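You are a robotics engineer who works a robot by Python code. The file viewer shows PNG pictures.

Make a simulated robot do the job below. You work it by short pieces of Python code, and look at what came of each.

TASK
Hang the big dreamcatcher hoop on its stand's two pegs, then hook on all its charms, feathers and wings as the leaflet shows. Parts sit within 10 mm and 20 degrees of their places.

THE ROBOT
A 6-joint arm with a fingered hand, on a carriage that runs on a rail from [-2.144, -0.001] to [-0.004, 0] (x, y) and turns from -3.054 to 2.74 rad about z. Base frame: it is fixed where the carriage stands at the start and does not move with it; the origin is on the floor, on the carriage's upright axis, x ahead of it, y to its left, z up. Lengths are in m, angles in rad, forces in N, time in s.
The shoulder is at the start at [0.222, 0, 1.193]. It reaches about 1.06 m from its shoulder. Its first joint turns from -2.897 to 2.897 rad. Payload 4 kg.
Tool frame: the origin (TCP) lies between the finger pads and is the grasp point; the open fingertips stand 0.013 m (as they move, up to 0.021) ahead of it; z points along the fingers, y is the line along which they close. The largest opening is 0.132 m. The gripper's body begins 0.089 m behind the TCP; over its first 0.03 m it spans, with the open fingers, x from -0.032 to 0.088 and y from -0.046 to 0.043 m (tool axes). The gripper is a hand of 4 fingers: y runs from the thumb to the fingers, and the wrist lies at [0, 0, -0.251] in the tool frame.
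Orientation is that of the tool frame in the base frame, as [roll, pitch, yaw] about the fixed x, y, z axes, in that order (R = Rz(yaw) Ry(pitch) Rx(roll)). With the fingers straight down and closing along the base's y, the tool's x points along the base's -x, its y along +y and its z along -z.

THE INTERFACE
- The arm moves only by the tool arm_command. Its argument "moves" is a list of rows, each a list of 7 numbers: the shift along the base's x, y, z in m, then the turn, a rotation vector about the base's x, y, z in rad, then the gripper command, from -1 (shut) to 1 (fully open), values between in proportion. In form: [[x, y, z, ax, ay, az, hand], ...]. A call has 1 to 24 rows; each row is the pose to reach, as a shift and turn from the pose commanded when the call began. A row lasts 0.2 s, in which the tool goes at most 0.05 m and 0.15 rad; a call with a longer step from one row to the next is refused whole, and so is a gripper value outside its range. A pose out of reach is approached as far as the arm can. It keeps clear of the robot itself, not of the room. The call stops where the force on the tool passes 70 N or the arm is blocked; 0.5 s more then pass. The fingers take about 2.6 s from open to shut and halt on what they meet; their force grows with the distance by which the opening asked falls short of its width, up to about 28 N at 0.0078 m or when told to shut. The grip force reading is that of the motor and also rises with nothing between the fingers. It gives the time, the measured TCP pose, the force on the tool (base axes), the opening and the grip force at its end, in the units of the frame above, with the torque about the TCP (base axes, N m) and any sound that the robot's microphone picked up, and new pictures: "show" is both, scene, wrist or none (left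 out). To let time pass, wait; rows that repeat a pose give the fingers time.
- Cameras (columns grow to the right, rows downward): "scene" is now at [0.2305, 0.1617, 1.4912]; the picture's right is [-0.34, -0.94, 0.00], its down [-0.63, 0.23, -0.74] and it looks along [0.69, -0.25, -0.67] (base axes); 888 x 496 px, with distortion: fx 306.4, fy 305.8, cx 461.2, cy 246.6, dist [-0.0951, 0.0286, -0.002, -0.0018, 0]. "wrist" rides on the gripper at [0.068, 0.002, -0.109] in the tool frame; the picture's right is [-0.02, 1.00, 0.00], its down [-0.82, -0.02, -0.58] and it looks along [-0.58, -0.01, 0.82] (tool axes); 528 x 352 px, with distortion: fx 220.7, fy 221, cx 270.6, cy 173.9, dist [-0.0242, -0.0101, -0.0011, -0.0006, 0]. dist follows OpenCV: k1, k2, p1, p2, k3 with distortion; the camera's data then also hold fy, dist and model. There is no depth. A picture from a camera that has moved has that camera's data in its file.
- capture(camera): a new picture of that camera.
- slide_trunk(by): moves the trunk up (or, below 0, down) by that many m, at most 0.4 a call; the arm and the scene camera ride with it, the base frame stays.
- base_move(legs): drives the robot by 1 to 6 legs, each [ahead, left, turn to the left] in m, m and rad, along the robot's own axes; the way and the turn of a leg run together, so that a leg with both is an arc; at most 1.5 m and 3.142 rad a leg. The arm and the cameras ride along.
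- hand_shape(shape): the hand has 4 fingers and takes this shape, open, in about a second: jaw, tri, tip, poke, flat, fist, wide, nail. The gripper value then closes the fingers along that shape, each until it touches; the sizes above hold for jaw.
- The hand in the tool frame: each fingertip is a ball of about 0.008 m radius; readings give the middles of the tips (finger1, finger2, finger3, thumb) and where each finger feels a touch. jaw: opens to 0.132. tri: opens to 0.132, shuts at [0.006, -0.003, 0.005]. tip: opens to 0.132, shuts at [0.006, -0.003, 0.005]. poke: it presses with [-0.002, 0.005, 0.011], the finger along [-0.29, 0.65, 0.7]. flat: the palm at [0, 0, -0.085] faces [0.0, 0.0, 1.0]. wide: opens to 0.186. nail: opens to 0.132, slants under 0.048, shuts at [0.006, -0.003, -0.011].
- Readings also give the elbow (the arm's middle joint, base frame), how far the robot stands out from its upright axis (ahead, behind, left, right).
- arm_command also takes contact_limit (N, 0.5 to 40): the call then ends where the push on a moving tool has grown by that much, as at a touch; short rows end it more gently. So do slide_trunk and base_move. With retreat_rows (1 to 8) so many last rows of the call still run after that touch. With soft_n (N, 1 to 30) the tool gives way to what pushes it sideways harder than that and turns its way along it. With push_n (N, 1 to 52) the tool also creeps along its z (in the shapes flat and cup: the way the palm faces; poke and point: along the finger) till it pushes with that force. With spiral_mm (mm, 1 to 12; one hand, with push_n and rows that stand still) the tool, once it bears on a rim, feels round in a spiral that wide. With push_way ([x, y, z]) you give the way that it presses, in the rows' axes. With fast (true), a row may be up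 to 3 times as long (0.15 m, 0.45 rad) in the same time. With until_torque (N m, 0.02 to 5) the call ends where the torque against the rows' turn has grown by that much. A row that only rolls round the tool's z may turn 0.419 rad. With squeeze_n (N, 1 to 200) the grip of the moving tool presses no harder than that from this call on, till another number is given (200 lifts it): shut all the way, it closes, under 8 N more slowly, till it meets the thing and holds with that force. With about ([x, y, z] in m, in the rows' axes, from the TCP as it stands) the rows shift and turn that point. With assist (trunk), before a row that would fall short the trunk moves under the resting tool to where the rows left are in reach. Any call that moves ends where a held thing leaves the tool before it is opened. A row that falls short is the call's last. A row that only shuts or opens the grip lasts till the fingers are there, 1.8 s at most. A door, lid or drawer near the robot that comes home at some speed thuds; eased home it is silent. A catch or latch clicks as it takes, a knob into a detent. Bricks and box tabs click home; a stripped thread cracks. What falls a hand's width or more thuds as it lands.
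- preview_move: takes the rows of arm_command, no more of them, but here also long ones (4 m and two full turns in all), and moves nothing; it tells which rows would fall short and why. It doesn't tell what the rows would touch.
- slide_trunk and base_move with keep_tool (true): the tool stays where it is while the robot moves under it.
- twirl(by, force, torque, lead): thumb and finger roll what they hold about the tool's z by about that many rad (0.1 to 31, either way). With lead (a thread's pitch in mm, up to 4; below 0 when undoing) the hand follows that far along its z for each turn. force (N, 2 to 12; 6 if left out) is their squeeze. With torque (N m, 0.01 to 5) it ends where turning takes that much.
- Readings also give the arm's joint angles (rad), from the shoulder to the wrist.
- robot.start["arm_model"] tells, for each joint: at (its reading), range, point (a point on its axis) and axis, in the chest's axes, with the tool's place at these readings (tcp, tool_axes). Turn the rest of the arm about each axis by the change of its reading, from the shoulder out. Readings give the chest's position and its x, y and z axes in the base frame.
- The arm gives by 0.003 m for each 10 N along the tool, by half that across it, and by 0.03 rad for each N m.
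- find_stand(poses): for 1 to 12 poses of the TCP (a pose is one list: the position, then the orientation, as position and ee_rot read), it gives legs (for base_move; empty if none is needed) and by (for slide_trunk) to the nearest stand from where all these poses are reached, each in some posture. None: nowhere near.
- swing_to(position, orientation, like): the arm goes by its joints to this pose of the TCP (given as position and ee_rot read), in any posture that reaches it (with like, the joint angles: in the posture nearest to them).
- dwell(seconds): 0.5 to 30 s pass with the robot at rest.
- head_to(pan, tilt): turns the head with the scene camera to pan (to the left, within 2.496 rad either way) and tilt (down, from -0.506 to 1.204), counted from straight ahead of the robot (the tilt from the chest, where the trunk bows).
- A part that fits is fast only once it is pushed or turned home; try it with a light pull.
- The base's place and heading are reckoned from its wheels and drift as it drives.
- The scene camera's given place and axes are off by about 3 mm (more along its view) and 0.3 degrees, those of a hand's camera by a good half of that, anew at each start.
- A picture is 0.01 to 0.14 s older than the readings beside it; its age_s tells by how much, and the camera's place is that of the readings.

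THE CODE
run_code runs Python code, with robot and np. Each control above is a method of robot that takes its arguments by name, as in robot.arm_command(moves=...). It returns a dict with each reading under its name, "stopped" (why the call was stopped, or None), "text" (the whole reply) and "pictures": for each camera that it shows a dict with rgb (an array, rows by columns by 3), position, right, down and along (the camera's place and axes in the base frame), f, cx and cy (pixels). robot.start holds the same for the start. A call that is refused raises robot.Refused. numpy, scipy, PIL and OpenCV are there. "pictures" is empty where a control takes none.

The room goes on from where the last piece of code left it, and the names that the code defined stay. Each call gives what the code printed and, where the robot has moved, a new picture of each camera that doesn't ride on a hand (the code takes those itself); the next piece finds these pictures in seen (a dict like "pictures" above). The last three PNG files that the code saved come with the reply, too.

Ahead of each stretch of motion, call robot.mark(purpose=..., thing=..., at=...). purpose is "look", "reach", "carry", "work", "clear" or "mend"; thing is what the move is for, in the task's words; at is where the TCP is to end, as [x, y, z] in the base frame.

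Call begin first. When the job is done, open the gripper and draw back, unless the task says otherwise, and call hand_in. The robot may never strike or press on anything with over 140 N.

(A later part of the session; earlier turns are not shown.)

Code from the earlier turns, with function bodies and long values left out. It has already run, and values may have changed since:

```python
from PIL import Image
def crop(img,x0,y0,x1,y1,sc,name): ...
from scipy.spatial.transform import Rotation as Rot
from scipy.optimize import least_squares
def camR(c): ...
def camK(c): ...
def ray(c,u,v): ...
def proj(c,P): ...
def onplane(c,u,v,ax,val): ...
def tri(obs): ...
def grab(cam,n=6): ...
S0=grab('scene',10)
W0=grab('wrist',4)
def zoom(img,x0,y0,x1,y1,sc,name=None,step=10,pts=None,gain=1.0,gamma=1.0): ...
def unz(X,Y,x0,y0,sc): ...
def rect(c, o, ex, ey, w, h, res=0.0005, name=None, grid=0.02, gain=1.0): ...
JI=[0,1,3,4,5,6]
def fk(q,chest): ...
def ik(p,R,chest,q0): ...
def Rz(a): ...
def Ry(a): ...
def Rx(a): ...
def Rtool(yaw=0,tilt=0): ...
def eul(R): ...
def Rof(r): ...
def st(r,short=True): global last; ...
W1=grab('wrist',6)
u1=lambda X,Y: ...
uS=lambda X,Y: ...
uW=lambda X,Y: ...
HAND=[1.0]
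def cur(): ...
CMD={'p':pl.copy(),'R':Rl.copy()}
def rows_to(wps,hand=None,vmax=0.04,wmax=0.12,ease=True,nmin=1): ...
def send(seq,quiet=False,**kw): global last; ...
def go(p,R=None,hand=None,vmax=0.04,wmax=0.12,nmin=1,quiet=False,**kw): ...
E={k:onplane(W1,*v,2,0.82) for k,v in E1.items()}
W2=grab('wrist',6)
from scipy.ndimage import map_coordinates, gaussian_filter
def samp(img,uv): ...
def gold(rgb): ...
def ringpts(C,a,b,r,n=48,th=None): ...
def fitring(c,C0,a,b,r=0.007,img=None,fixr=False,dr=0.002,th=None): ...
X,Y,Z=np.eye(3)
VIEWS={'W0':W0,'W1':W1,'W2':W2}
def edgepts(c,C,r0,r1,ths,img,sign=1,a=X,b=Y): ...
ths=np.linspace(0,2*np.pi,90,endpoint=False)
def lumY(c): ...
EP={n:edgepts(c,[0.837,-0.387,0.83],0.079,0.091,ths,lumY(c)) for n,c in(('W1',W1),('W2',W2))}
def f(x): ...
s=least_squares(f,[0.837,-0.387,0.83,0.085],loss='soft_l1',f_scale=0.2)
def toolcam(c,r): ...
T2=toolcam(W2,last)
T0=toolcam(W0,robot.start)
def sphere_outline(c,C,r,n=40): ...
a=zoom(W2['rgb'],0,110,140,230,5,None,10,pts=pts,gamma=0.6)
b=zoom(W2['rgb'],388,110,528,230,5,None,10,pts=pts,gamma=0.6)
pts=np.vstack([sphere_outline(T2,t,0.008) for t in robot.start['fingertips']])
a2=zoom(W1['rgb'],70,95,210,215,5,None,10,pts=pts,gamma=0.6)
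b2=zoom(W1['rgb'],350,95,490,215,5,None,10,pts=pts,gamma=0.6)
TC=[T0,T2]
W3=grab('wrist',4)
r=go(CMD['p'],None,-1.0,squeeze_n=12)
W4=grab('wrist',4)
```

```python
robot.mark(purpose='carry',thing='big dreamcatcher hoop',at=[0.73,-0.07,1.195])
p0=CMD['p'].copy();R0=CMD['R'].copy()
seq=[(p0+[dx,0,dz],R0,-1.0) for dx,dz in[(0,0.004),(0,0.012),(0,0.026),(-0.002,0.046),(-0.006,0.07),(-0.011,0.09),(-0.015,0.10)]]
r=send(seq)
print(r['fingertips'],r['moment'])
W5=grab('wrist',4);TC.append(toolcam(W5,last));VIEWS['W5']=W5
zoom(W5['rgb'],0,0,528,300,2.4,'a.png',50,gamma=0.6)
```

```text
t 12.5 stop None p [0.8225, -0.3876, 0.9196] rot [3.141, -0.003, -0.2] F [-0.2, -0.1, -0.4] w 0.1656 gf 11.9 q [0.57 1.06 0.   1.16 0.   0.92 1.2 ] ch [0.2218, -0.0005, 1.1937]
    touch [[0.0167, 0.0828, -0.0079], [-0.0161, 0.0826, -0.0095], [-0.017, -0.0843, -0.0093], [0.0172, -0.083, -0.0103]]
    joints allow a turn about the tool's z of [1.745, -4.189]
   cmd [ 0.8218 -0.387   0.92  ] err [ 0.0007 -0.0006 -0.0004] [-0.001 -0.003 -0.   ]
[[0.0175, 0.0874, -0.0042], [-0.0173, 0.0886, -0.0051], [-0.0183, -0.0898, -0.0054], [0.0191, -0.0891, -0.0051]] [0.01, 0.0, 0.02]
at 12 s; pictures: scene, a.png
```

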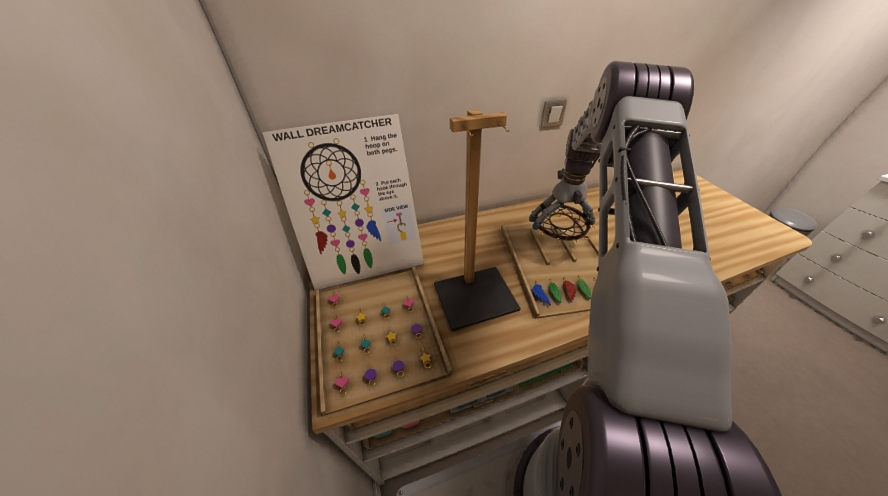

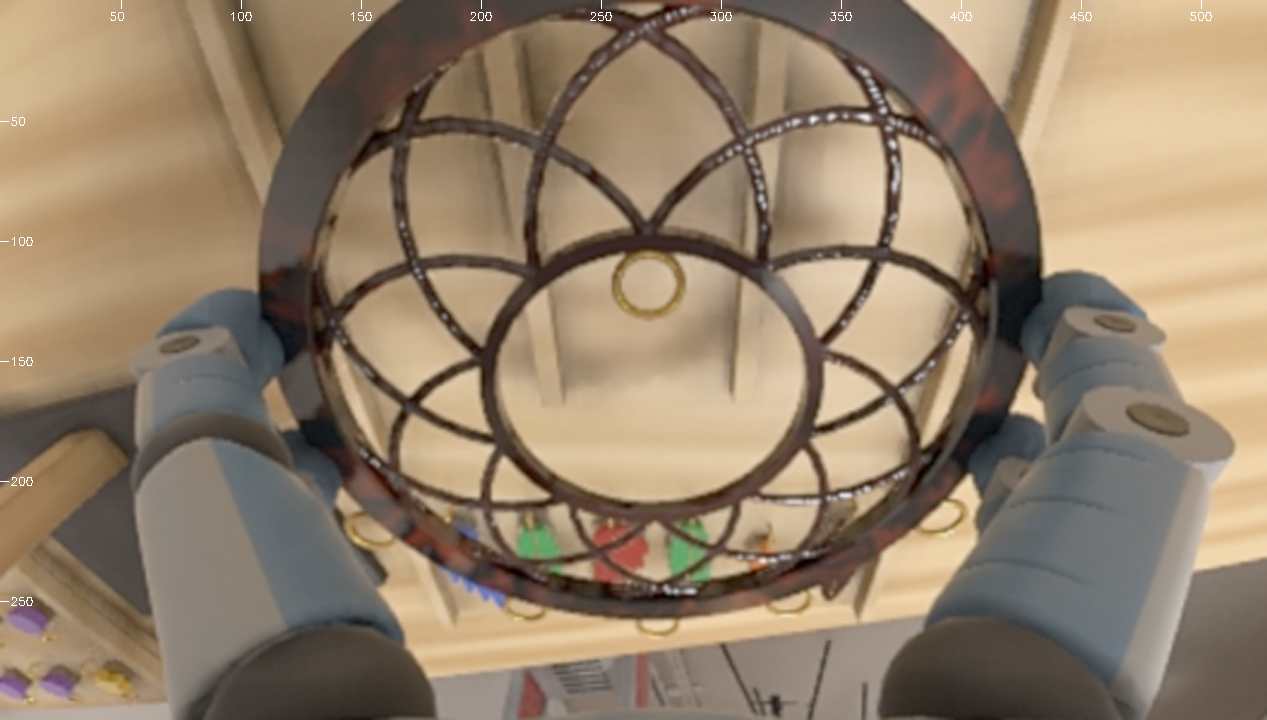

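```python
b0=np.array(last['chest position']);
r=st(robot.base_move(legs=[[-0.15,0,0]]))
print(r['robot x, y, heading'],r['chest axes'])
b1=np.array(last['chest position']);CMD['p']=CMD['p']+(b1-b0);print(CMD['p'],cur()[0])
S3=grab('scene',10);print({k:v for k,v in S3.items() if k!='rgb'})
zoom(S3['rgb'],420,85,500,135,14,'a.png')
```

```text
t 14.0 stop None p [0.6703, -0.3885, 0.92] rot [3.141, -0.003, -0.2] F [0.1, -0.3, -1.4] w 0.1656 gf 11.7 q [0.57 1.06 0.   1.16 0.   0.92 1.2 ] ch [0.0717, -0.0003, 1.1943]
    touch [[0.0164, 0.0818, -0.0085], [-0.0173, 0.0832, -0.0097], [-0.017, -0.0841, -0.0092], [0.0173, -0.0828, -0.0094]]
[-0.1525, 0.0025, -0.0] [[1.0, -0.0012, 0.0], [0.0012, 1.0, 0.0], [0.0, 0.0, 1.0]]
[ 0.6717 -0.3868  0.9206] [ 0.6703 -0.3885  0.92  ]
{'position': array([0.0789, 0.1615, 1.4911]), 'right': array([-0.3415, -0.9399,  0.    ]), 'down': array([-0.6334,  0.2301, -0.7388]), 'along': array([ 0.6944, -0.2523, -0.674 ]), 'f': 306.4, 'cx': 461.2, 'cy': 246.6, 'fy': 305.8, 'dist': array([-0.0951,  0.0286, -0.002 , -0.0018,  0.    ]), 'model': 'radial', 'age_s': 0.04}
at 14 s; pictures: scene, a.png
```

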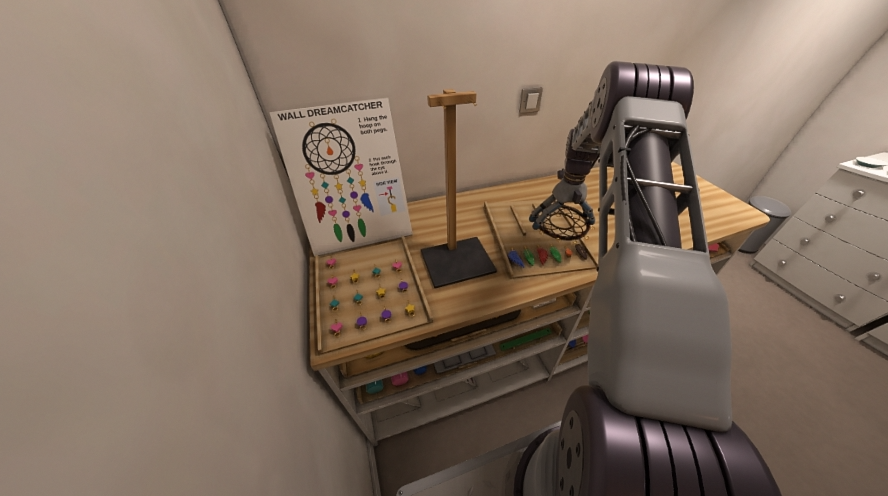

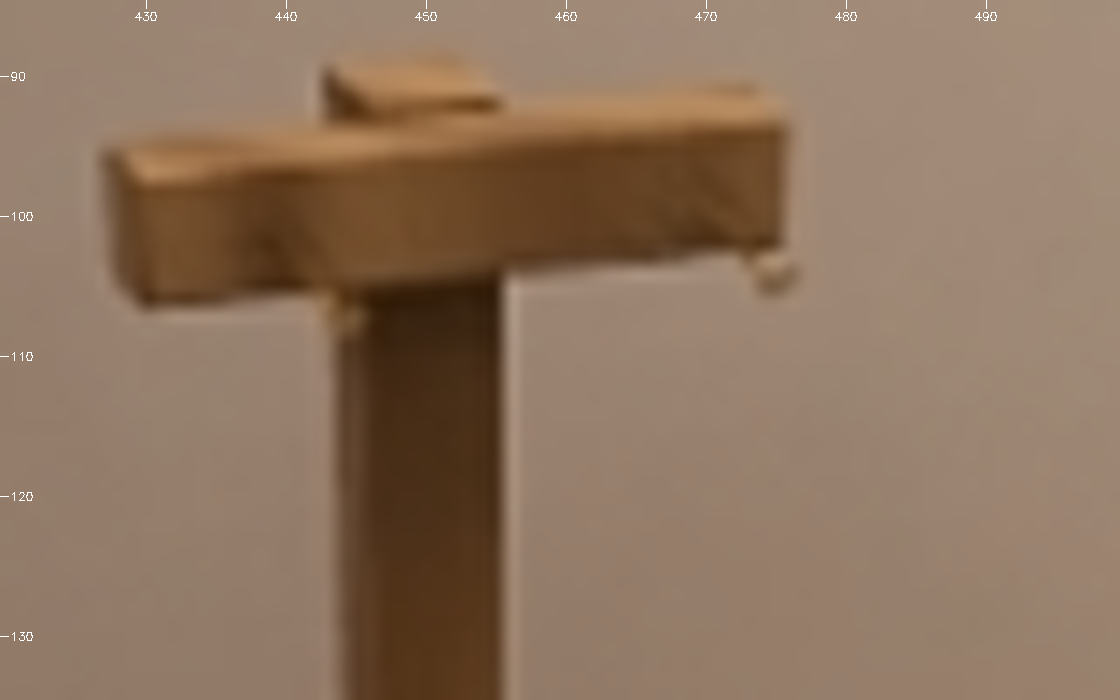

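```python
for nm,a,b in[('bendL',(471,134.6),(444,107.6)),('bendR',(507,130.4),(474.7,104.6)),('tipL',(472.3,133.6),(444.9,106.4)),('tipR',(508.6,129.6),(476,103.5)),('barTL',(453,121),(430.3,97.4)),('barTR',(506.5,115.5),(475.9,93.6)),('barBL',(452.5,131.7),(430.3,106.4))]:
    print(nm,*tri([(S0,*a),(S3,*b)]))
for x in(0.72,0.73,0.74): print(x,onplane(S0,471,134.6,0,x),onplane(S0,507,130.4,0,x))
CH=np.array(last['chest position']);CMD['p']=np.array([0.6708,-0.3880,0.9202])
from scipy.interpolate import CubicSpline,PchipInterpolator
def qnow(): return ik(CMD['p'],CMD['R'],CH,last['joint angles'])[0]
def jpath(wps,q0=None,vmax=0.042,wmax=0.13,hand=None):
    """joint-space spline through (p,R,qguess|None[,hand]) waypoints, retimed to the row limits"""
    qs=[qnow() if q0 is None else q0];H=[HAND[0]]
    for w in wps:
        if w[0] is None: q=np.array(w[2],float)
        else:
            q,e=ik(np.array(w[0],float),w[1],CH,qs[-1] if w[2] is None else w[2])
            assert e<5e-4,('unreachable',w[0],e,q)
        qs.append(q);H.append(w[3] if len(w)>3 else (H[-1] if hand is None else hand))
    qs=np.array(qs);F=[fk(q,CH) for q in qs]
    d=[max(np.linalg.norm(F[i+1][0]-F[i][0])/vmax,np.linalg.norm(Rot.from_matrix(F[i+1][1]@F[i][1].T).as_rotvec())/wmax,0.3) for i in range(len(qs)-1)]
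    s=np.r_[0,np.cumsum(d)]
    sp=PchipInterpolator(s,qs) if len(qs)>2 else (lambda x:qs[0]+np.outer(np.atleast_1d(x)/s[-1],qs[1]-qs[0]))
    ss=np.linspace(0,s[-1],200);Q=sp(ss);FF=[fk(q,CH) for q in Q]
    dd=[max(np.linalg.norm(FF[i+1][0]-FF[i][0])/vmax,np.linalg.norm(Rot.from_matrix(FF[i+1][1]@FF[i][1].T).as_rotvec())/wmax,np.abs(Q[i+1]-Q[i]).max()/0.19,1e-6) for i in range(199)]
    T=np.r_[0,np.cumsum(dd)];n=int(np.ceil(T[-1]+1.4));w=np.ones(n);w[0]=w[-1]=0.4;w[1]=w[-2]=0.9
    tt=np.cumsum(w)/w.sum()*T[-1];si=np.interp(tt,T,ss);Q=sp(si)
    seq=[(*fk(q,CH)[:2],float(np.interp(x,s,H))) for q,x in zip(Q,si)]
    if wps[-1][0] is not None: seq[-1]=(np.array(wps[-1][0],float),wps[-1][1],seq[-1][2])
    return seq,Q
def show(seq,Q):
    for (p,R,h),q in zip(seq,Q): print(p.round(3),'z',R[:,2].round(2),'y',R[:,1].round(2),round(h,2),q[JI].round(2))
def prev(seq):
    rows=[[*(p-CMD['p']),*Rot.from_matrix(R@CMD['R'].T).as_rotvec(),float(h)] for p,R,h in seq[:24]]
    return robot.preview_move(moves=[[float(x) for x in r_] for r_ in rows])['text']
RH=Rtool(0,np.pi/2)
seq,Q=jpath([([0.655,-0.07,1.235],RH,[0.2,0.4,0,2.4,-0.2,-1.3,1.6])]);show(seq,Q);print(prev(seq))
```

```text
bendL [ 0.7072 -0.029   1.2834] [array([ 0.06, -0.07]), array([-0.05,  0.06])]
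bendR [ 0.7054 -0.0969  1.2829] [array([ 0.07, -0.09]), array([-0.05,  0.07])]
tipL [ 0.7018 -0.0293  1.2873] [array([ 0.12, -0.13]), array([-0.1 ,  0.11])]
tipR [ 0.7014 -0.0979  1.286 ] [array([ 0.18, -0.24]), array([-0.14,  0.2 ])]
barTL [ 0.7586 -0.0142  1.2914] [array([ 0.16, -0.16]), array([-0.13,  0.14])]
barTR [ 0.7545 -0.1195  1.2908] [array([ 0.02, -0.02]), array([-0.01,  0.02])]
barBL [ 0.7543 -0.0116  1.2736] [array([ 0.26, -0.24]), array([-0.21,  0.21])]
0.72 [ 0.72   -0.034   1.2777] [ 0.72   -0.1047  1.2764]
0.73 [ 0.73   -0.038   1.2733] [ 0.73   -0.1101  1.272 ]
0.74 [ 0.74  -0.042  1.269] [ 0.74   -0.1156  1.2676]
[ 0.678 -0.385  0.923] z [ 0.04 -0.03 -1.  ] y [-0.2  -0.98  0.02] -1.0 [ 0.56  1.04  1.2  -0.01  0.86  1.21]
[ 0.695 -0.376  0.931] z [ 0.13 -0.09 -0.99] y [-0.2  -0.98  0.07] -1.0 [ 0.54  0.99  1.29 -0.02  0.71  1.24]
[ 0.711 -0.364  0.944] z [ 0.23 -0.15 -0.96] y [-0.19 -0.98  0.11] -1.0 [ 0.51  0.94  1.39 -0.04  0.54  1.27]
[ 0.726 -0.348  0.96 ] z [ 0.33 -0.2  -0.92] y [-0.19 -0.97  0.14] -1.0 [ 0.48  0.88  1.49 -0.05  0.37  1.31]
[ 0.738 -0.33   0.979] z [ 0.44 -0.23 -0.87] y [-0.2  -0.97  0.16] -1.0 [ 0.45  0.83  1.59 -0.07  0.21  1.34]
[ 0.747 -0.308  1.   ] z [ 0.54 -0.25 -0.8 ] y [-0.19 -0.97  0.17] -1.0 [ 0.43  0.77  1.69 -0.09  0.05  1.37]
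[ 0.752 -0.284  1.024] z [ 0.63 -0.25 -0.73] y [-0.19 -0.97  0.17] -1.0 [ 0.4   0.72  1.78 -0.1  -0.12  1.41]
[ 0.754 -0.258  1.05 ] z [ 0.72 -0.25 -0.65] y [-0.18 -0.97  0.17] -1.0 [ 0.37  0.67  1.88 -0.12 -0.28  1.44]
[ 0.751 -0.23   1.077] z [ 0.8  -0.23 -0.56] y [-0.17 -0.97  0.15] -1.0 [ 0.35  0.62  1.98 -0.14 -0.43  1.47]
[ 0.744 -0.202  1.104] z [ 0.86 -0.2  -0.47] y [-0.15 -0.98  0.13] -1.0 [ 0.32  0.57  2.06 -0.15 -0.58  1.5 ]
[ 0.733 -0.175  1.13 ] z [ 0.91 -0.17 -0.38] y [-0.13 -0.98  0.11] -1.0 [ 0.3   0.52  2.15 -0.16 -0.72  1.53]
[ 0.72  -0.148  1.155] z [ 0.95 -0.13 -0.29] y [-0.11 -0.99  0.09] -1.0 [ 0.28  0.48  2.23 -0.18 -0.85  1.56]
[ 0.703 -0.123  1.18 ] z [ 0.98 -0.09 -0.2 ] y [-0.08 -0.99  0.06] -1.0 [ 0.25  0.44  2.31 -0.19 -0.98  1.58]
[ 0.684 -0.099  1.205] z [ 0.99 -0.05 -0.11] y [-0.05 -1.    0.03] -1.0 [ 0.23  0.4   2.38 -0.2  -1.1   1.61]
[ 0.664 -0.079  1.226] z [ 1.   -0.02 -0.03] y [-0.02 -1.    0.01] -1.0 [ 0.22  0.36  2.44 -0.21 -1.21  1.63]
[ 0.655 -0.07   1.235] z [ 1.  0. -0.] y [ 0. -1.  0.] -1.0 [ 0.21  0.35  2.47 -0.22 -1.26  1.64]
every row is in reach
fingertips at the last pose, as now bent (base frame): [[0.65, -0.158, 1.253], [0.649, -0.159, 1.217], [0.649, 0.02, 1.217], [0.649, 0.019, 1.254]]
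at 14 s; pictures: scene
```

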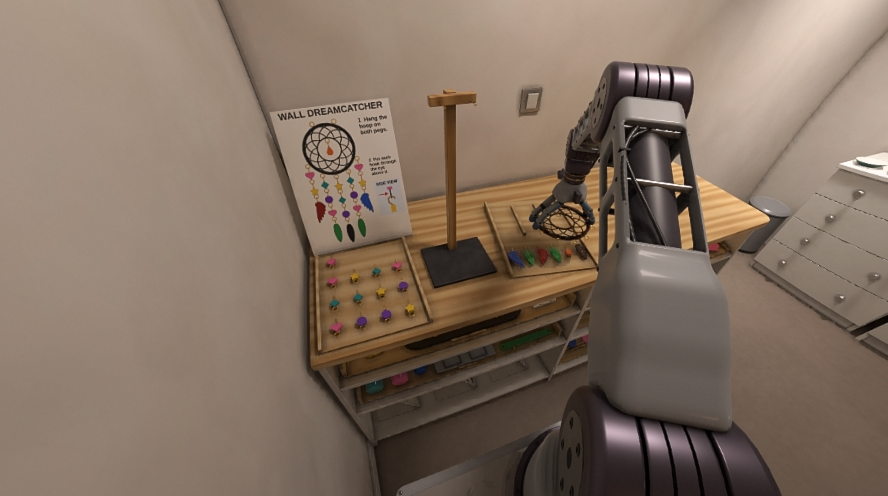

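```python
def Rplane(p,tilt):
    return Rtool(np.arctan2(p[1]-CH[1],p[0]-CH[0]),tilt)
p1=[0.665,-0.29,1.04]
seq,Q=jpath([(p1,Rplane(p1,0.8),[0.45,0.7,0,2,0,-0.3,1.55]),([0.648,-0.15,1.17],Rtool(-0.12,1.38),None),([0.65,-0.066,1.222],RH,None)]);show(seq,Q);print(prev(seq))
hp=ringpts([0,0,-0.004],X,Y,0.102,72)
stand=np.array([[x,y,1.283] for x in np.arange(0.70,0.77,0.005) for y in(-0.03,-0.10)]+[[0.755,y,1.28] for y in np.arange(-0.125,-0.01,0.01)]+[[0.775,-0.07,z] for z in np.arange(0.8,1.29,0.01)])
print([round(np.linalg.norm((hp@R.T+p)[:,None]-stand[None],axis=2).min(),3) for p,R,h in seq])
```

```text
[ 0.673 -0.384  0.925] z [ 0.04 -0.02 -1.  ] y [-0.22 -0.98  0.02] -1.0 [0.57 1.03 1.22 0.   0.85 1.22]
[ 0.676 -0.374  0.936] z [ 0.12 -0.08 -0.99] y [-0.27 -0.96  0.04] -1.0 [0.55 0.95 1.36 0.   0.69 1.29]
[ 0.677 -0.361  0.95 ] z [ 0.22 -0.13 -0.97] y [-0.32 -0.94  0.06] -1.0 [0.54 0.87 1.5  0.   0.5  1.36]
[ 0.676 -0.347  0.967] z [ 0.32 -0.18 -0.93] y [-0.37 -0.93  0.06] -1.0 [ 0.52  0.8   1.65 -0.    0.32  1.42]
[ 0.674 -0.331  0.986] z [ 0.42 -0.23 -0.88] y [-0.41 -0.91  0.05] -1.0 [ 0.5   0.72  1.78 -0.    0.14  1.47]
[ 0.67  -0.314  1.007] z [ 0.51 -0.27 -0.81] y [-0.43 -0.9   0.03] -1.0 [ 0.48  0.66  1.91 -0.   -0.04  1.52]
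[ 0.666 -0.297  1.029] z [ 0.61 -0.3  -0.74] y [-0.44 -0.9   0.01] -1.0 [ 0.46  0.6   2.02 -0.   -0.23  1.56]
[ 0.663 -0.28   1.053] z [ 0.69 -0.32 -0.65] y [-0.43 -0.9  -0.01] -1.0 [ 0.44  0.56  2.12 -0.01 -0.4   1.58]
[ 0.66  -0.26   1.077] z [ 0.77 -0.32 -0.55] y [-0.39 -0.92 -0.01] -1.0 [ 0.43  0.52  2.21 -0.05 -0.57  1.6 ]
[ 0.657 -0.235  1.099] z [ 0.84 -0.28 -0.46] y [-0.32 -0.95 -0.  ] -1.0 [ 0.41  0.49  2.28 -0.12 -0.72  1.62]
[ 0.653 -0.207  1.122] z [ 0.9  -0.23 -0.37] y [-0.25 -0.97  0.  ] -1.0 [ 0.4   0.46  2.35 -0.18 -0.86  1.63]
[ 0.65  -0.176  1.146] z [ 0.95 -0.17 -0.28] y [-0.17 -0.99  0.  ] -1.0 [ 0.37  0.43  2.4  -0.23 -0.99  1.64]
[ 0.648 -0.146  1.174] z [ 0.98 -0.11 -0.18] y [-0.11 -0.99 -0.  ] -1.0 [ 0.34  0.41  2.44 -0.25 -1.12  1.64]
[ 0.648 -0.113  1.197] z [ 0.99 -0.06 -0.09] y [-0.06 -1.   -0.  ] -1.0 [ 0.29  0.39  2.47 -0.24 -1.21  1.64]
[ 0.649 -0.08   1.214] z [ 1.   -0.02 -0.03] y [-0.02 -1.   -0.  ] -1.0 [ 0.23  0.38  2.49 -0.22 -1.28  1.63]
[ 0.65  -0.066  1.222] z [ 1.  0. -0.] y [ 0. -1.  0.] -1.0 [ 0.2   0.38  2.49 -0.21 -1.3   1.63]
every row is in reach
fingertips at the last pose, as now bent (base frame): [[0.645, -0.154, 1.24], [0.644, -0.155, 1.204], [0.644, 0.024, 1.204], [0.644, 0.023, 1.241]]
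[np.float64(0.228), np.float64(0.218), np.float64(0.205), np.float64(0.192), np.float64(0.178), np.float64(0.164), np.float64(0.15), np.float64(0.137), np.float64(0.122), np.float64(0.109), np.float64(0.1), np.float64(0.062), np.float64(0.039), np.float64(0.048), np.float64(0.054), np.float64(0.062)]
at 14 s; pictures: scene
```

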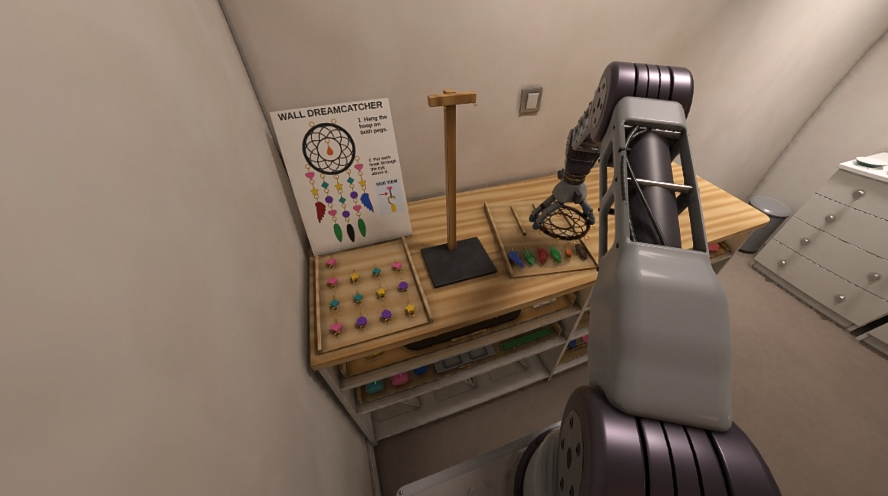

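```python
seq,Q=jpath([(p1,Rplane(p1,0.8),[0.45,0.7,0,2,0,-0.3,1.55]),([0.65,-0.18,1.16],Rtool(-0.15,1.33),None),([0.652,-0.105,1.226],RH,None)])
print([round(np.linalg.norm((hp@R.T+p)[:,None]-stand[None],axis=2).min(),3) for p,R,h in seq][-6:])
r=send(seq)
W6=grab('wrist',6);TC.append(toolcam(W6,last));VIEWS['W6']=W6;R6=dict(last)
S6=grab('scene',8)
zoom(W6['rgb'],0,0,528,352,2.4,'a.png',50,gamma=0.7)
zoom(W6['rgb'],140,0,330,90,7,'b.png',10,gamma=0.7)
```

```text
[np.float64(0.108), np.float64(0.08), np.float64(0.047), np.float64(0.04), np.float64(0.049), np.float64(0.053)]
t 17.7 stop None p [0.6507, -0.105, 1.226] rot [-2.154, -1.568, -0.987] F [-0.1, -0.1, 0.0] w 0.1645 gf 12.0 q [ 0.3   0.38  0.    2.46 -0.32 -1.28  1.67] ch [0.0695, 0.0005, 1.1931]
    touch [[0.0165, 0.0824, -0.0093], [-0.0163, 0.0824, -0.009], [-0.0175, -0.0827, -0.009], [0.0175, -0.0834, -0.0087]]
    joints allow a turn about the tool's z of [1.222, -4.538]
   cmd [ 0.652 -0.105  1.226] err [-0.0013  0.      0.    ] [0.002 0.002 0.001]
at 18 s; pictures: scene, a.png, b.png
```

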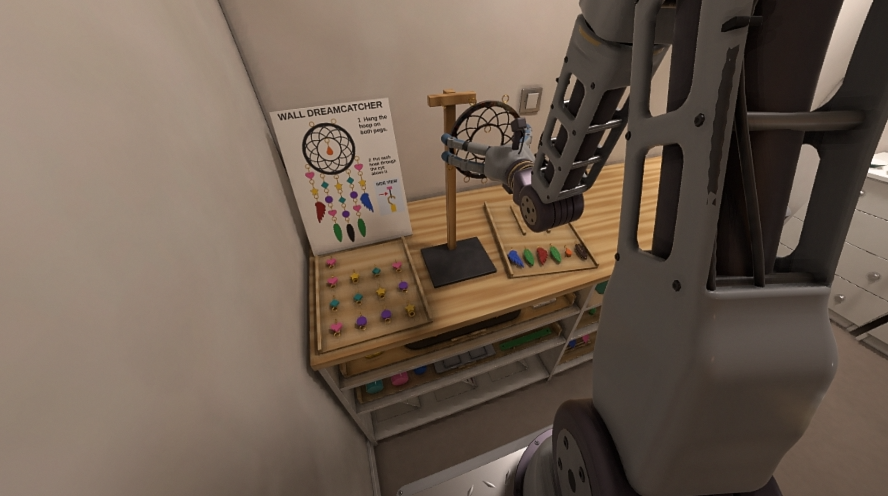

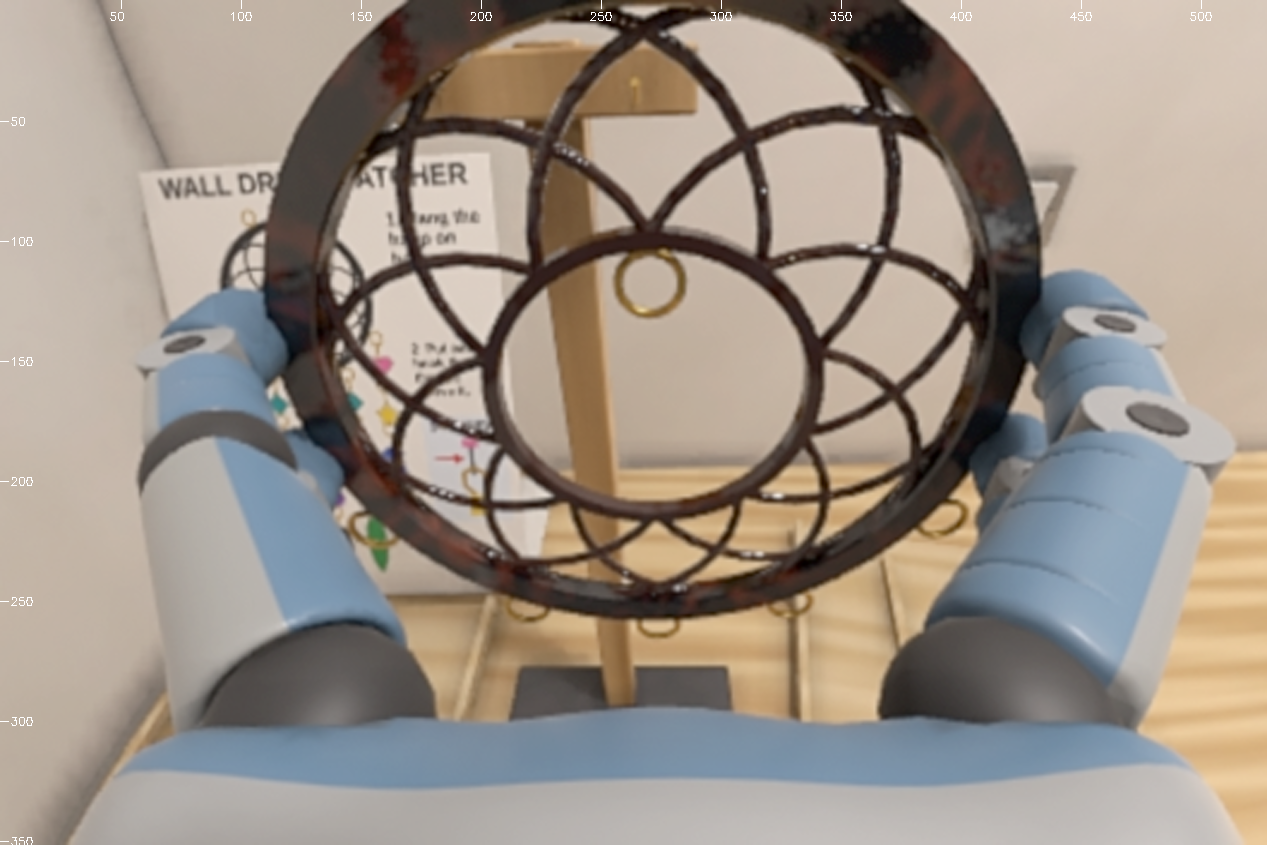

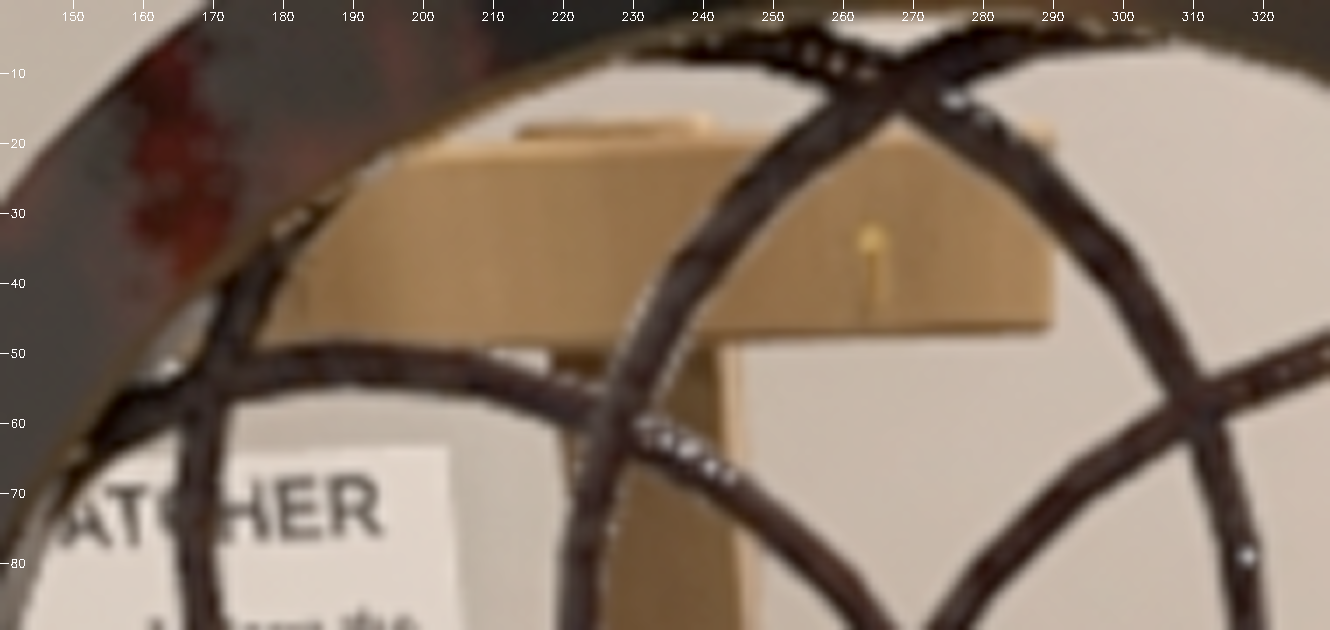

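```python
def mount():
    p=np.mean([t['position'] for t in TC],0);R=Rot.from_matrix([camR(t) for t in TC]).mean().as_matrix();return p,R
def camat(c,p,R):
    mp,mR=mount();d=dict(c);d['position']=p+R@mp;M=mR@R.T;d['right'],d['down'],d['along']=M;return d
def campose(c):
    mp,mR=mount();R=camR(c).T@mR;return np.array(c['position'])-R@mp,R
def wview(name=None,n=5):
    c=grab('wrist',n);TC.append(toolcam(c,last))
    p1,R1=campose(c);p2,R2=cur()
    c['p_cam']=p1;c['R_cam']=R1;c['p_read']=p2;c['R_read']=R2;c['p_cmd']=CMD['p'].copy();c['R_cmd']=CMD['R'].copy();c['read']={k:v for k,v in last.items() if k not in('pictures','text')}
    c['p']=(p1+p2)/2;c['R']=Rot.from_matrix([R1,R2]).mean().as_matrix()
    d=camat(c,c['p'],c['R'])
    if name: VIEWS[name]=d
    return d
W6=wview('W6');TC.pop()
r=go([0.668,-0.066,1.224],RH,vmax=0.02)
W7=wview('W7');S7=grab('scene',8)
print(mount())
for c in(W6,W7): print(c['p_cam']-c['p_cmd'],c['p_read']-c['p_cmd'],Rot.from_matrix(c['R_cam']@c['R_cmd'].T).as_rotvec(),Rot.from_matrix(c['R_read']@c['R_cmd'].T).as_rotvec())
zoom(W7['rgb'],175,0,365,90,7,'a.png',10,gamma=0.9)
zoom(S7['rgb'],415,80,535,190,9,'b.png',10,gamma=0.7)
```

```text
t 19.0 stop None p [0.6656, -0.0656, 1.2248] rot [-2.048, -1.567, -1.094] F [0.5, -0.4, -1.1] w 0.1645 gf 11.9 q [ 0.19  0.39  0.    2.44 -0.2  -1.26  1.63] ch [0.0694, 0.0006, 1.1931]
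    touch [[0.0169, 0.082, -0.0093], [-0.0176, 0.0832, -0.0081], [-0.0165, -0.0829, -0.0088], [0.0168, -0.0836, -0.0094]]
    joints allow a turn about the tool's z of [1.222, -4.538]
   cmd [ 0.668 -0.066  1.224] err [-0.0024  0.0004  0.0008] [ 0.003  0.002 -0.   ]
(array([ 0.0681,  0.0019, -0.1095]), array([[-0.0246,  0.9997, -0.0003],
       [-0.8161, -0.0202, -0.5776],
       [-0.5774, -0.014 ,  0.8163]]))
[-0.0001  0.0002 -0.0005] [-0.0013  0.      0.    ] [ 0.0023  0.0019 -0.0011] [0.0023 0.0015 0.0006]
[-0.0021  0.0002 -0.0002] [-0.0024  0.0004  0.0008] [0.0019 0.0019 0.0001] [ 0.0034  0.0017 -0.0004]
at 19 s; pictures: scene, a.png, b.png
```

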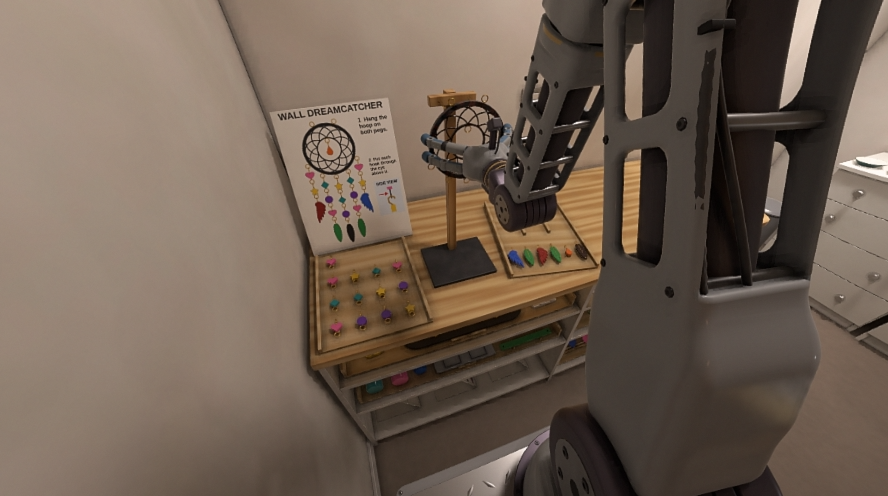

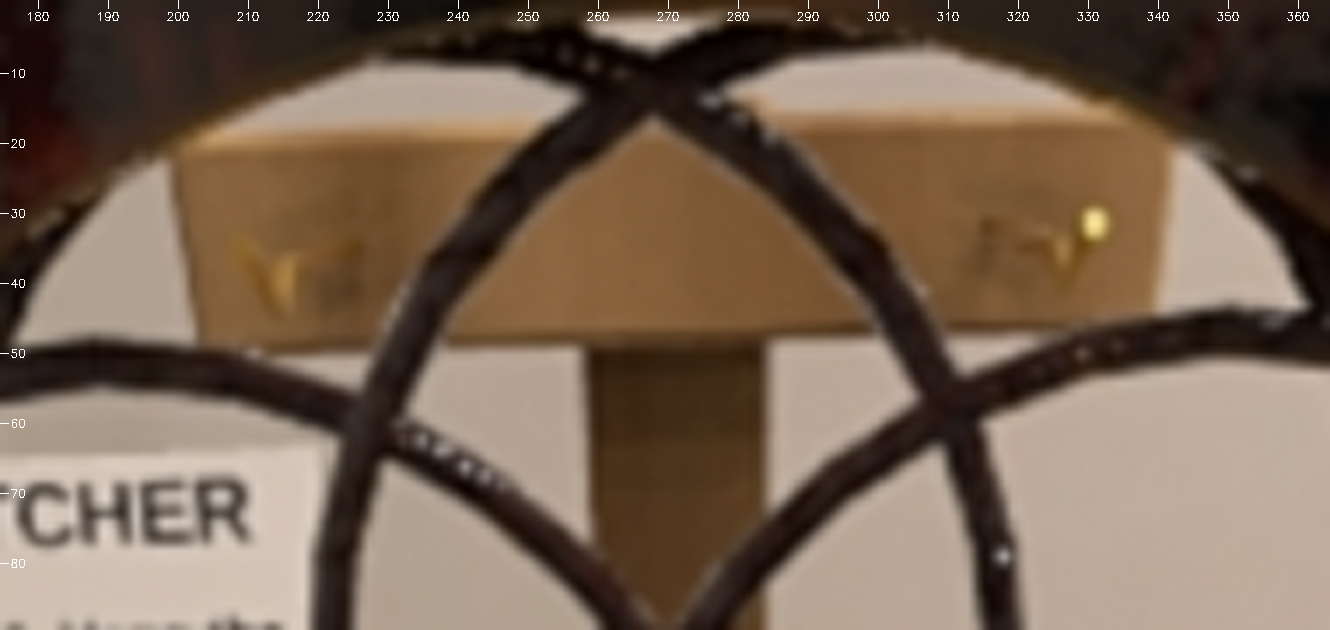

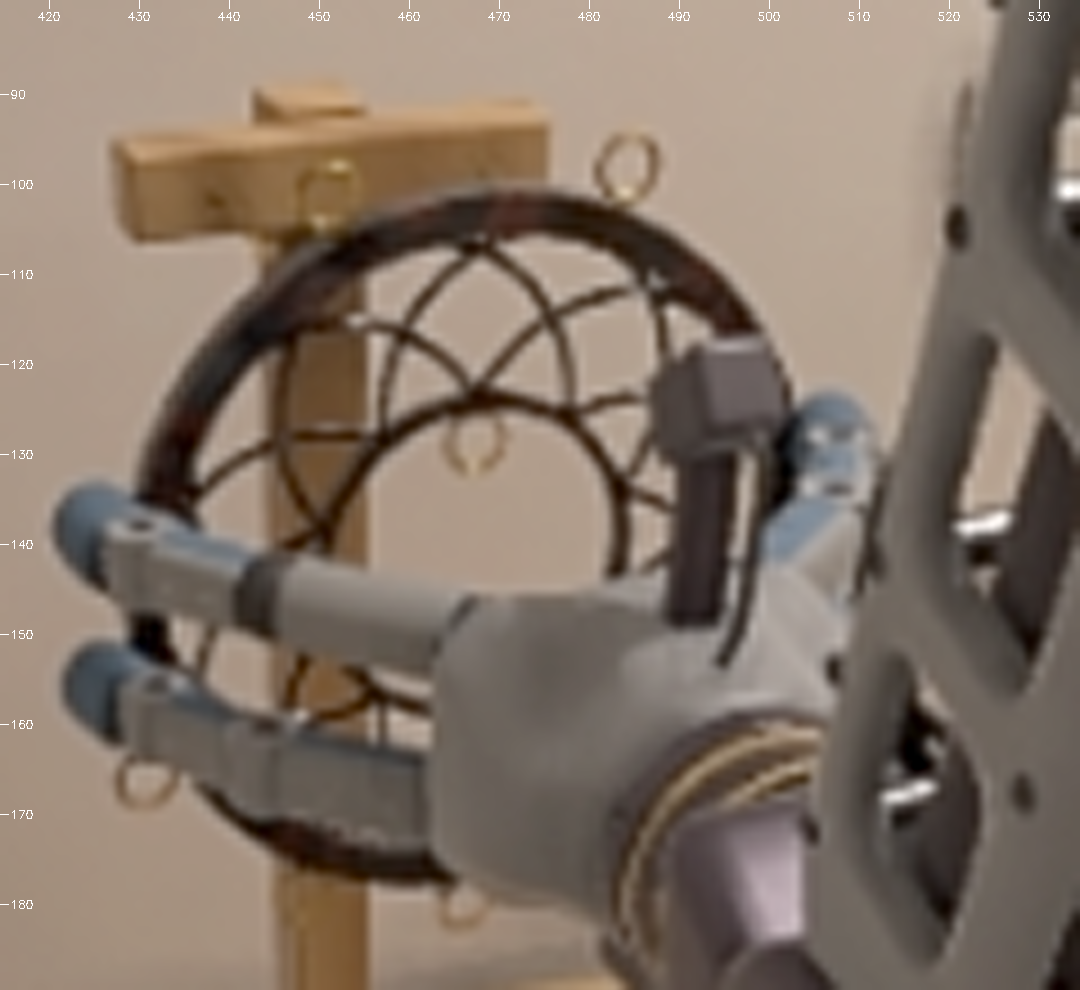

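```python
W7b=grab('wrist',16);W7['rgb']=W7b['rgb']
a=zoom(W7['rgb'],200,22,235,52,18,None,5,gain=1.4);b=zoom(W7['rgb'],305,20,340,50,18,None,5,gain=1.4)
Image.fromarray(np.hstack([a,b])).save('a.png')
print('tipR',*tri([(W6,264,33.7),(W7,331,31.3)]))
print('VR',*tri([(W6,264.3,42),(W7,326.7,40)]))
print('barBR',*tri([(W6,289.7,46.3),(W7,339.7,46)]))
def pairdepth(c,a,b,d=0.070):
    f=lambda x:np.linalg.norm(onplane(c,*a,0,x[0])-onplane(c,*b,0,x[0]))-d
    x=least_squares(f,[0.72]).x[0];return onplane(c,*a,0,x),onplane(c,*b,0,x)
for nm,a,b in[('tip',(209,34.3),(331,31.3)),('V',(214.5,43),(326.7,40)),('rear',(216.5,37),(325,34.5)),('root',(225,35),(316.5,33))]: print(nm,*pairdepth(W7,a,b))
# hoop in tool frame
TW=camat(W7,np.zeros(3),np.eye(3))
HM={'tl':[0.0866,0.035],'tr':[0.0866,-0.035],'c':[0.0286,0],'e1':[-0.044,0.0826],'e2':[-0.0827,0.044],'e3':[-0.0936,0],'e4':[-0.0827,-0.044],'e5':[-0.044,-0.0826]}
obs={}
for k in('c','e1','e2','e3','e4','e5'):
    C,rr,sc=fitring(TW,np.array([HM[k][0],-HM[k][1],-0.004]),X,Y,r=0.0064,fixr=(k!='c'),dr=0.0015);obs[k]=proj(TW,C)[0];print(k,C,rr,sc)
def f(x):
    R=Rot.from_rotvec(x[3:]).as_matrix();return np.concatenate([proj(TW,R@[HM[k][0],-HM[k][1],0]+x[:3])[0]-obs[k] for k in obs])
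s=least_squares(f,[0,0,-0.004,0,0,0],loss='soft_l1',f_scale=0.3);print(s.x,s.fun.round(2))
Rr=Rot.from_rotvec(s.x[3:]).as_matrix();print([Rr@[HM[k][0],-HM[k][1],0]+s.x[:3] for k in('tl','tr')])
```

```text
tipR [ 0.7067 -0.1026  1.2861] [array([0.02, 0.48]), array([ 0.04, -0.53])]
VR [ 0.7149 -0.1024  1.281 ] [array([0.01, 0.22]), array([ 0.02, -0.24])]
barBR [ 0.7587 -0.1229  1.2736] [array([-0.01,  0.54]), array([ 0.07, -0.58])]
tip [ 0.705  -0.0322  1.2863] [ 0.705  -0.1022  1.2859]
V [ 0.7151 -0.0324  1.2811] [ 0.7151 -0.1024  1.2808]
rear [ 0.7226 -0.0326  1.2839] [ 0.7226 -0.1026  1.2834]
root [ 0.7543 -0.0327  1.2833] [ 0.7543 -0.1027  1.2828]
c [ 0.0276  0.0009 -0.004 ] 0.006412093911591419 13.378374099731445
e1 [-0.0445 -0.0813 -0.004 ] 0.0064 5.740060806274414
e2 [-0.0812 -0.0426 -0.004 ] 0.0064 2.2207393646240234
e3 [-0.0974  0.0054 -0.004 ] 0.0064 1.0530147552490234
e4 [-0.0843  0.0489 -0.004 ] 0.0064 2.4007301330566406
e5 [-0.0456  0.0853 -0.004 ] 0.0064 4.952373504638672
[-0.0002  0.0011 -0.0055 -0.0117  0.0121 -0.0061] [-0.   -0.28  0.16  0.17  0.58  1.46 -4.51 -2.04 -3.62 -0.05  0.17  0.21]
[array([ 0.0862, -0.0344, -0.0062]), array([ 0.0866,  0.0355, -0.007 ])]
at 19 s; pictures: a.png
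```

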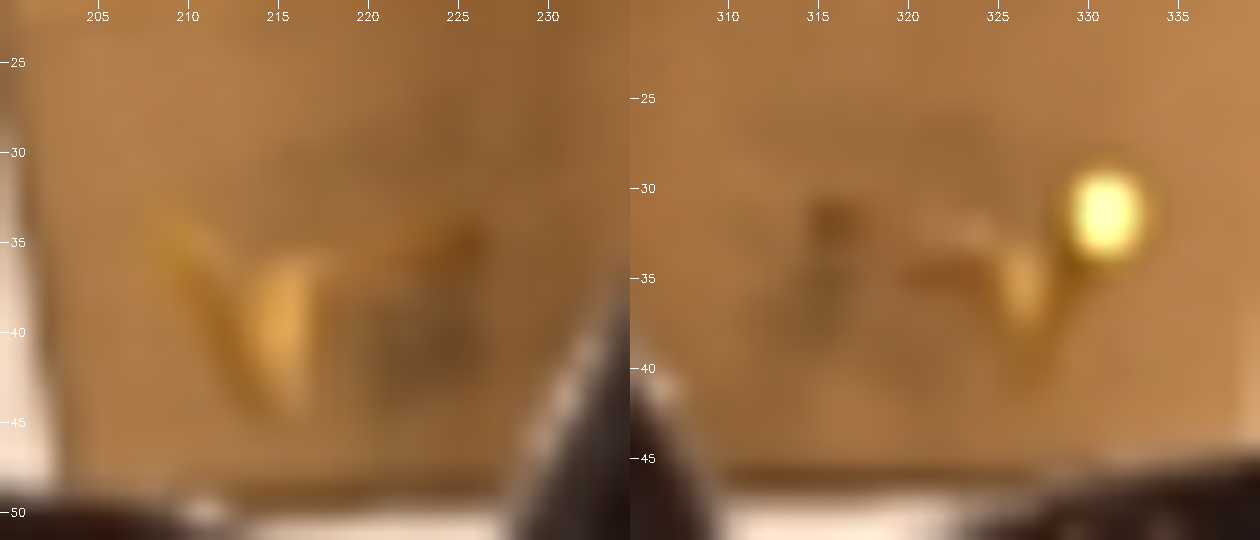

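```python
CMD['p']=CMD['p']+[-0.0018,0.0003,0.0002]
off=np.array([0.005,0.0006,-0.0864])
ym=-0.0673
r=go(np.array([0.6985,ym,1.2860])+off,RH,vmax=0.015)
W8=wview('W8');S8=grab('scene',16)
PEG=[np.array([x,y,z]) for y in(-0.0323,-0.1023) for x,z in[(0.7058,1.286),(0.715,1.2807),(0.721,1.284),(0.755,1.283)]]
def hoop_pts(p,R):
    return np.vstack([ringpts(p+R@np.array([0.0864,yy,-0.0055]),R[:,0],R[:,1],0.0064,16) for yy in(-0.0344,0.0355)])
pts=[(*q,(0,255,0)) for q in proj(S8,hoop_pts(W8['p'],W8['R']))]+[(*q,(255,0,0)) for q in proj(S8,PEG)]
a=zoom(S8['rgb'],430,90,490,120,20,None,5,gamma=0.8);b=zoom(S8['rgb'],430,90,490,120,20,None,5,gamma=0.8,pts=pts)
Image.fromarray(np.vstack([a,b])).save('a.png')
pts=[(*q,(255,0,0)) for q in proj(S3,PEG)]
zoom(S3['rgb'],430,90,490,120,20,'b.png',5,gamma=0.8,pts=pts)
```

```text
t 20.2 stop None p [0.7028, -0.0671, 1.1984] rot [-2.068, -1.568, -1.073] F [0.3, -0.1, -0.8] w 0.1646 gf 12.2 q [ 0.17  0.5   0.    2.34 -0.18 -1.27  1.63] ch [0.0694, 0.0006, 1.1931]
    touch [[0.018, 0.0812, -0.0093], [-0.0168, 0.0835, -0.0083], [-0.0166, -0.0841, -0.0089], [0.0173, -0.0828, -0.0092]]
    joints allow a turn about the tool's z of [1.396, -4.538]
   cmd [ 0.7035 -0.0667  1.1996] err [-0.0007 -0.0004 -0.0012] [0.002 0.001 0.001]
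at 20 s; pictures: scene, a.png, b.png
```

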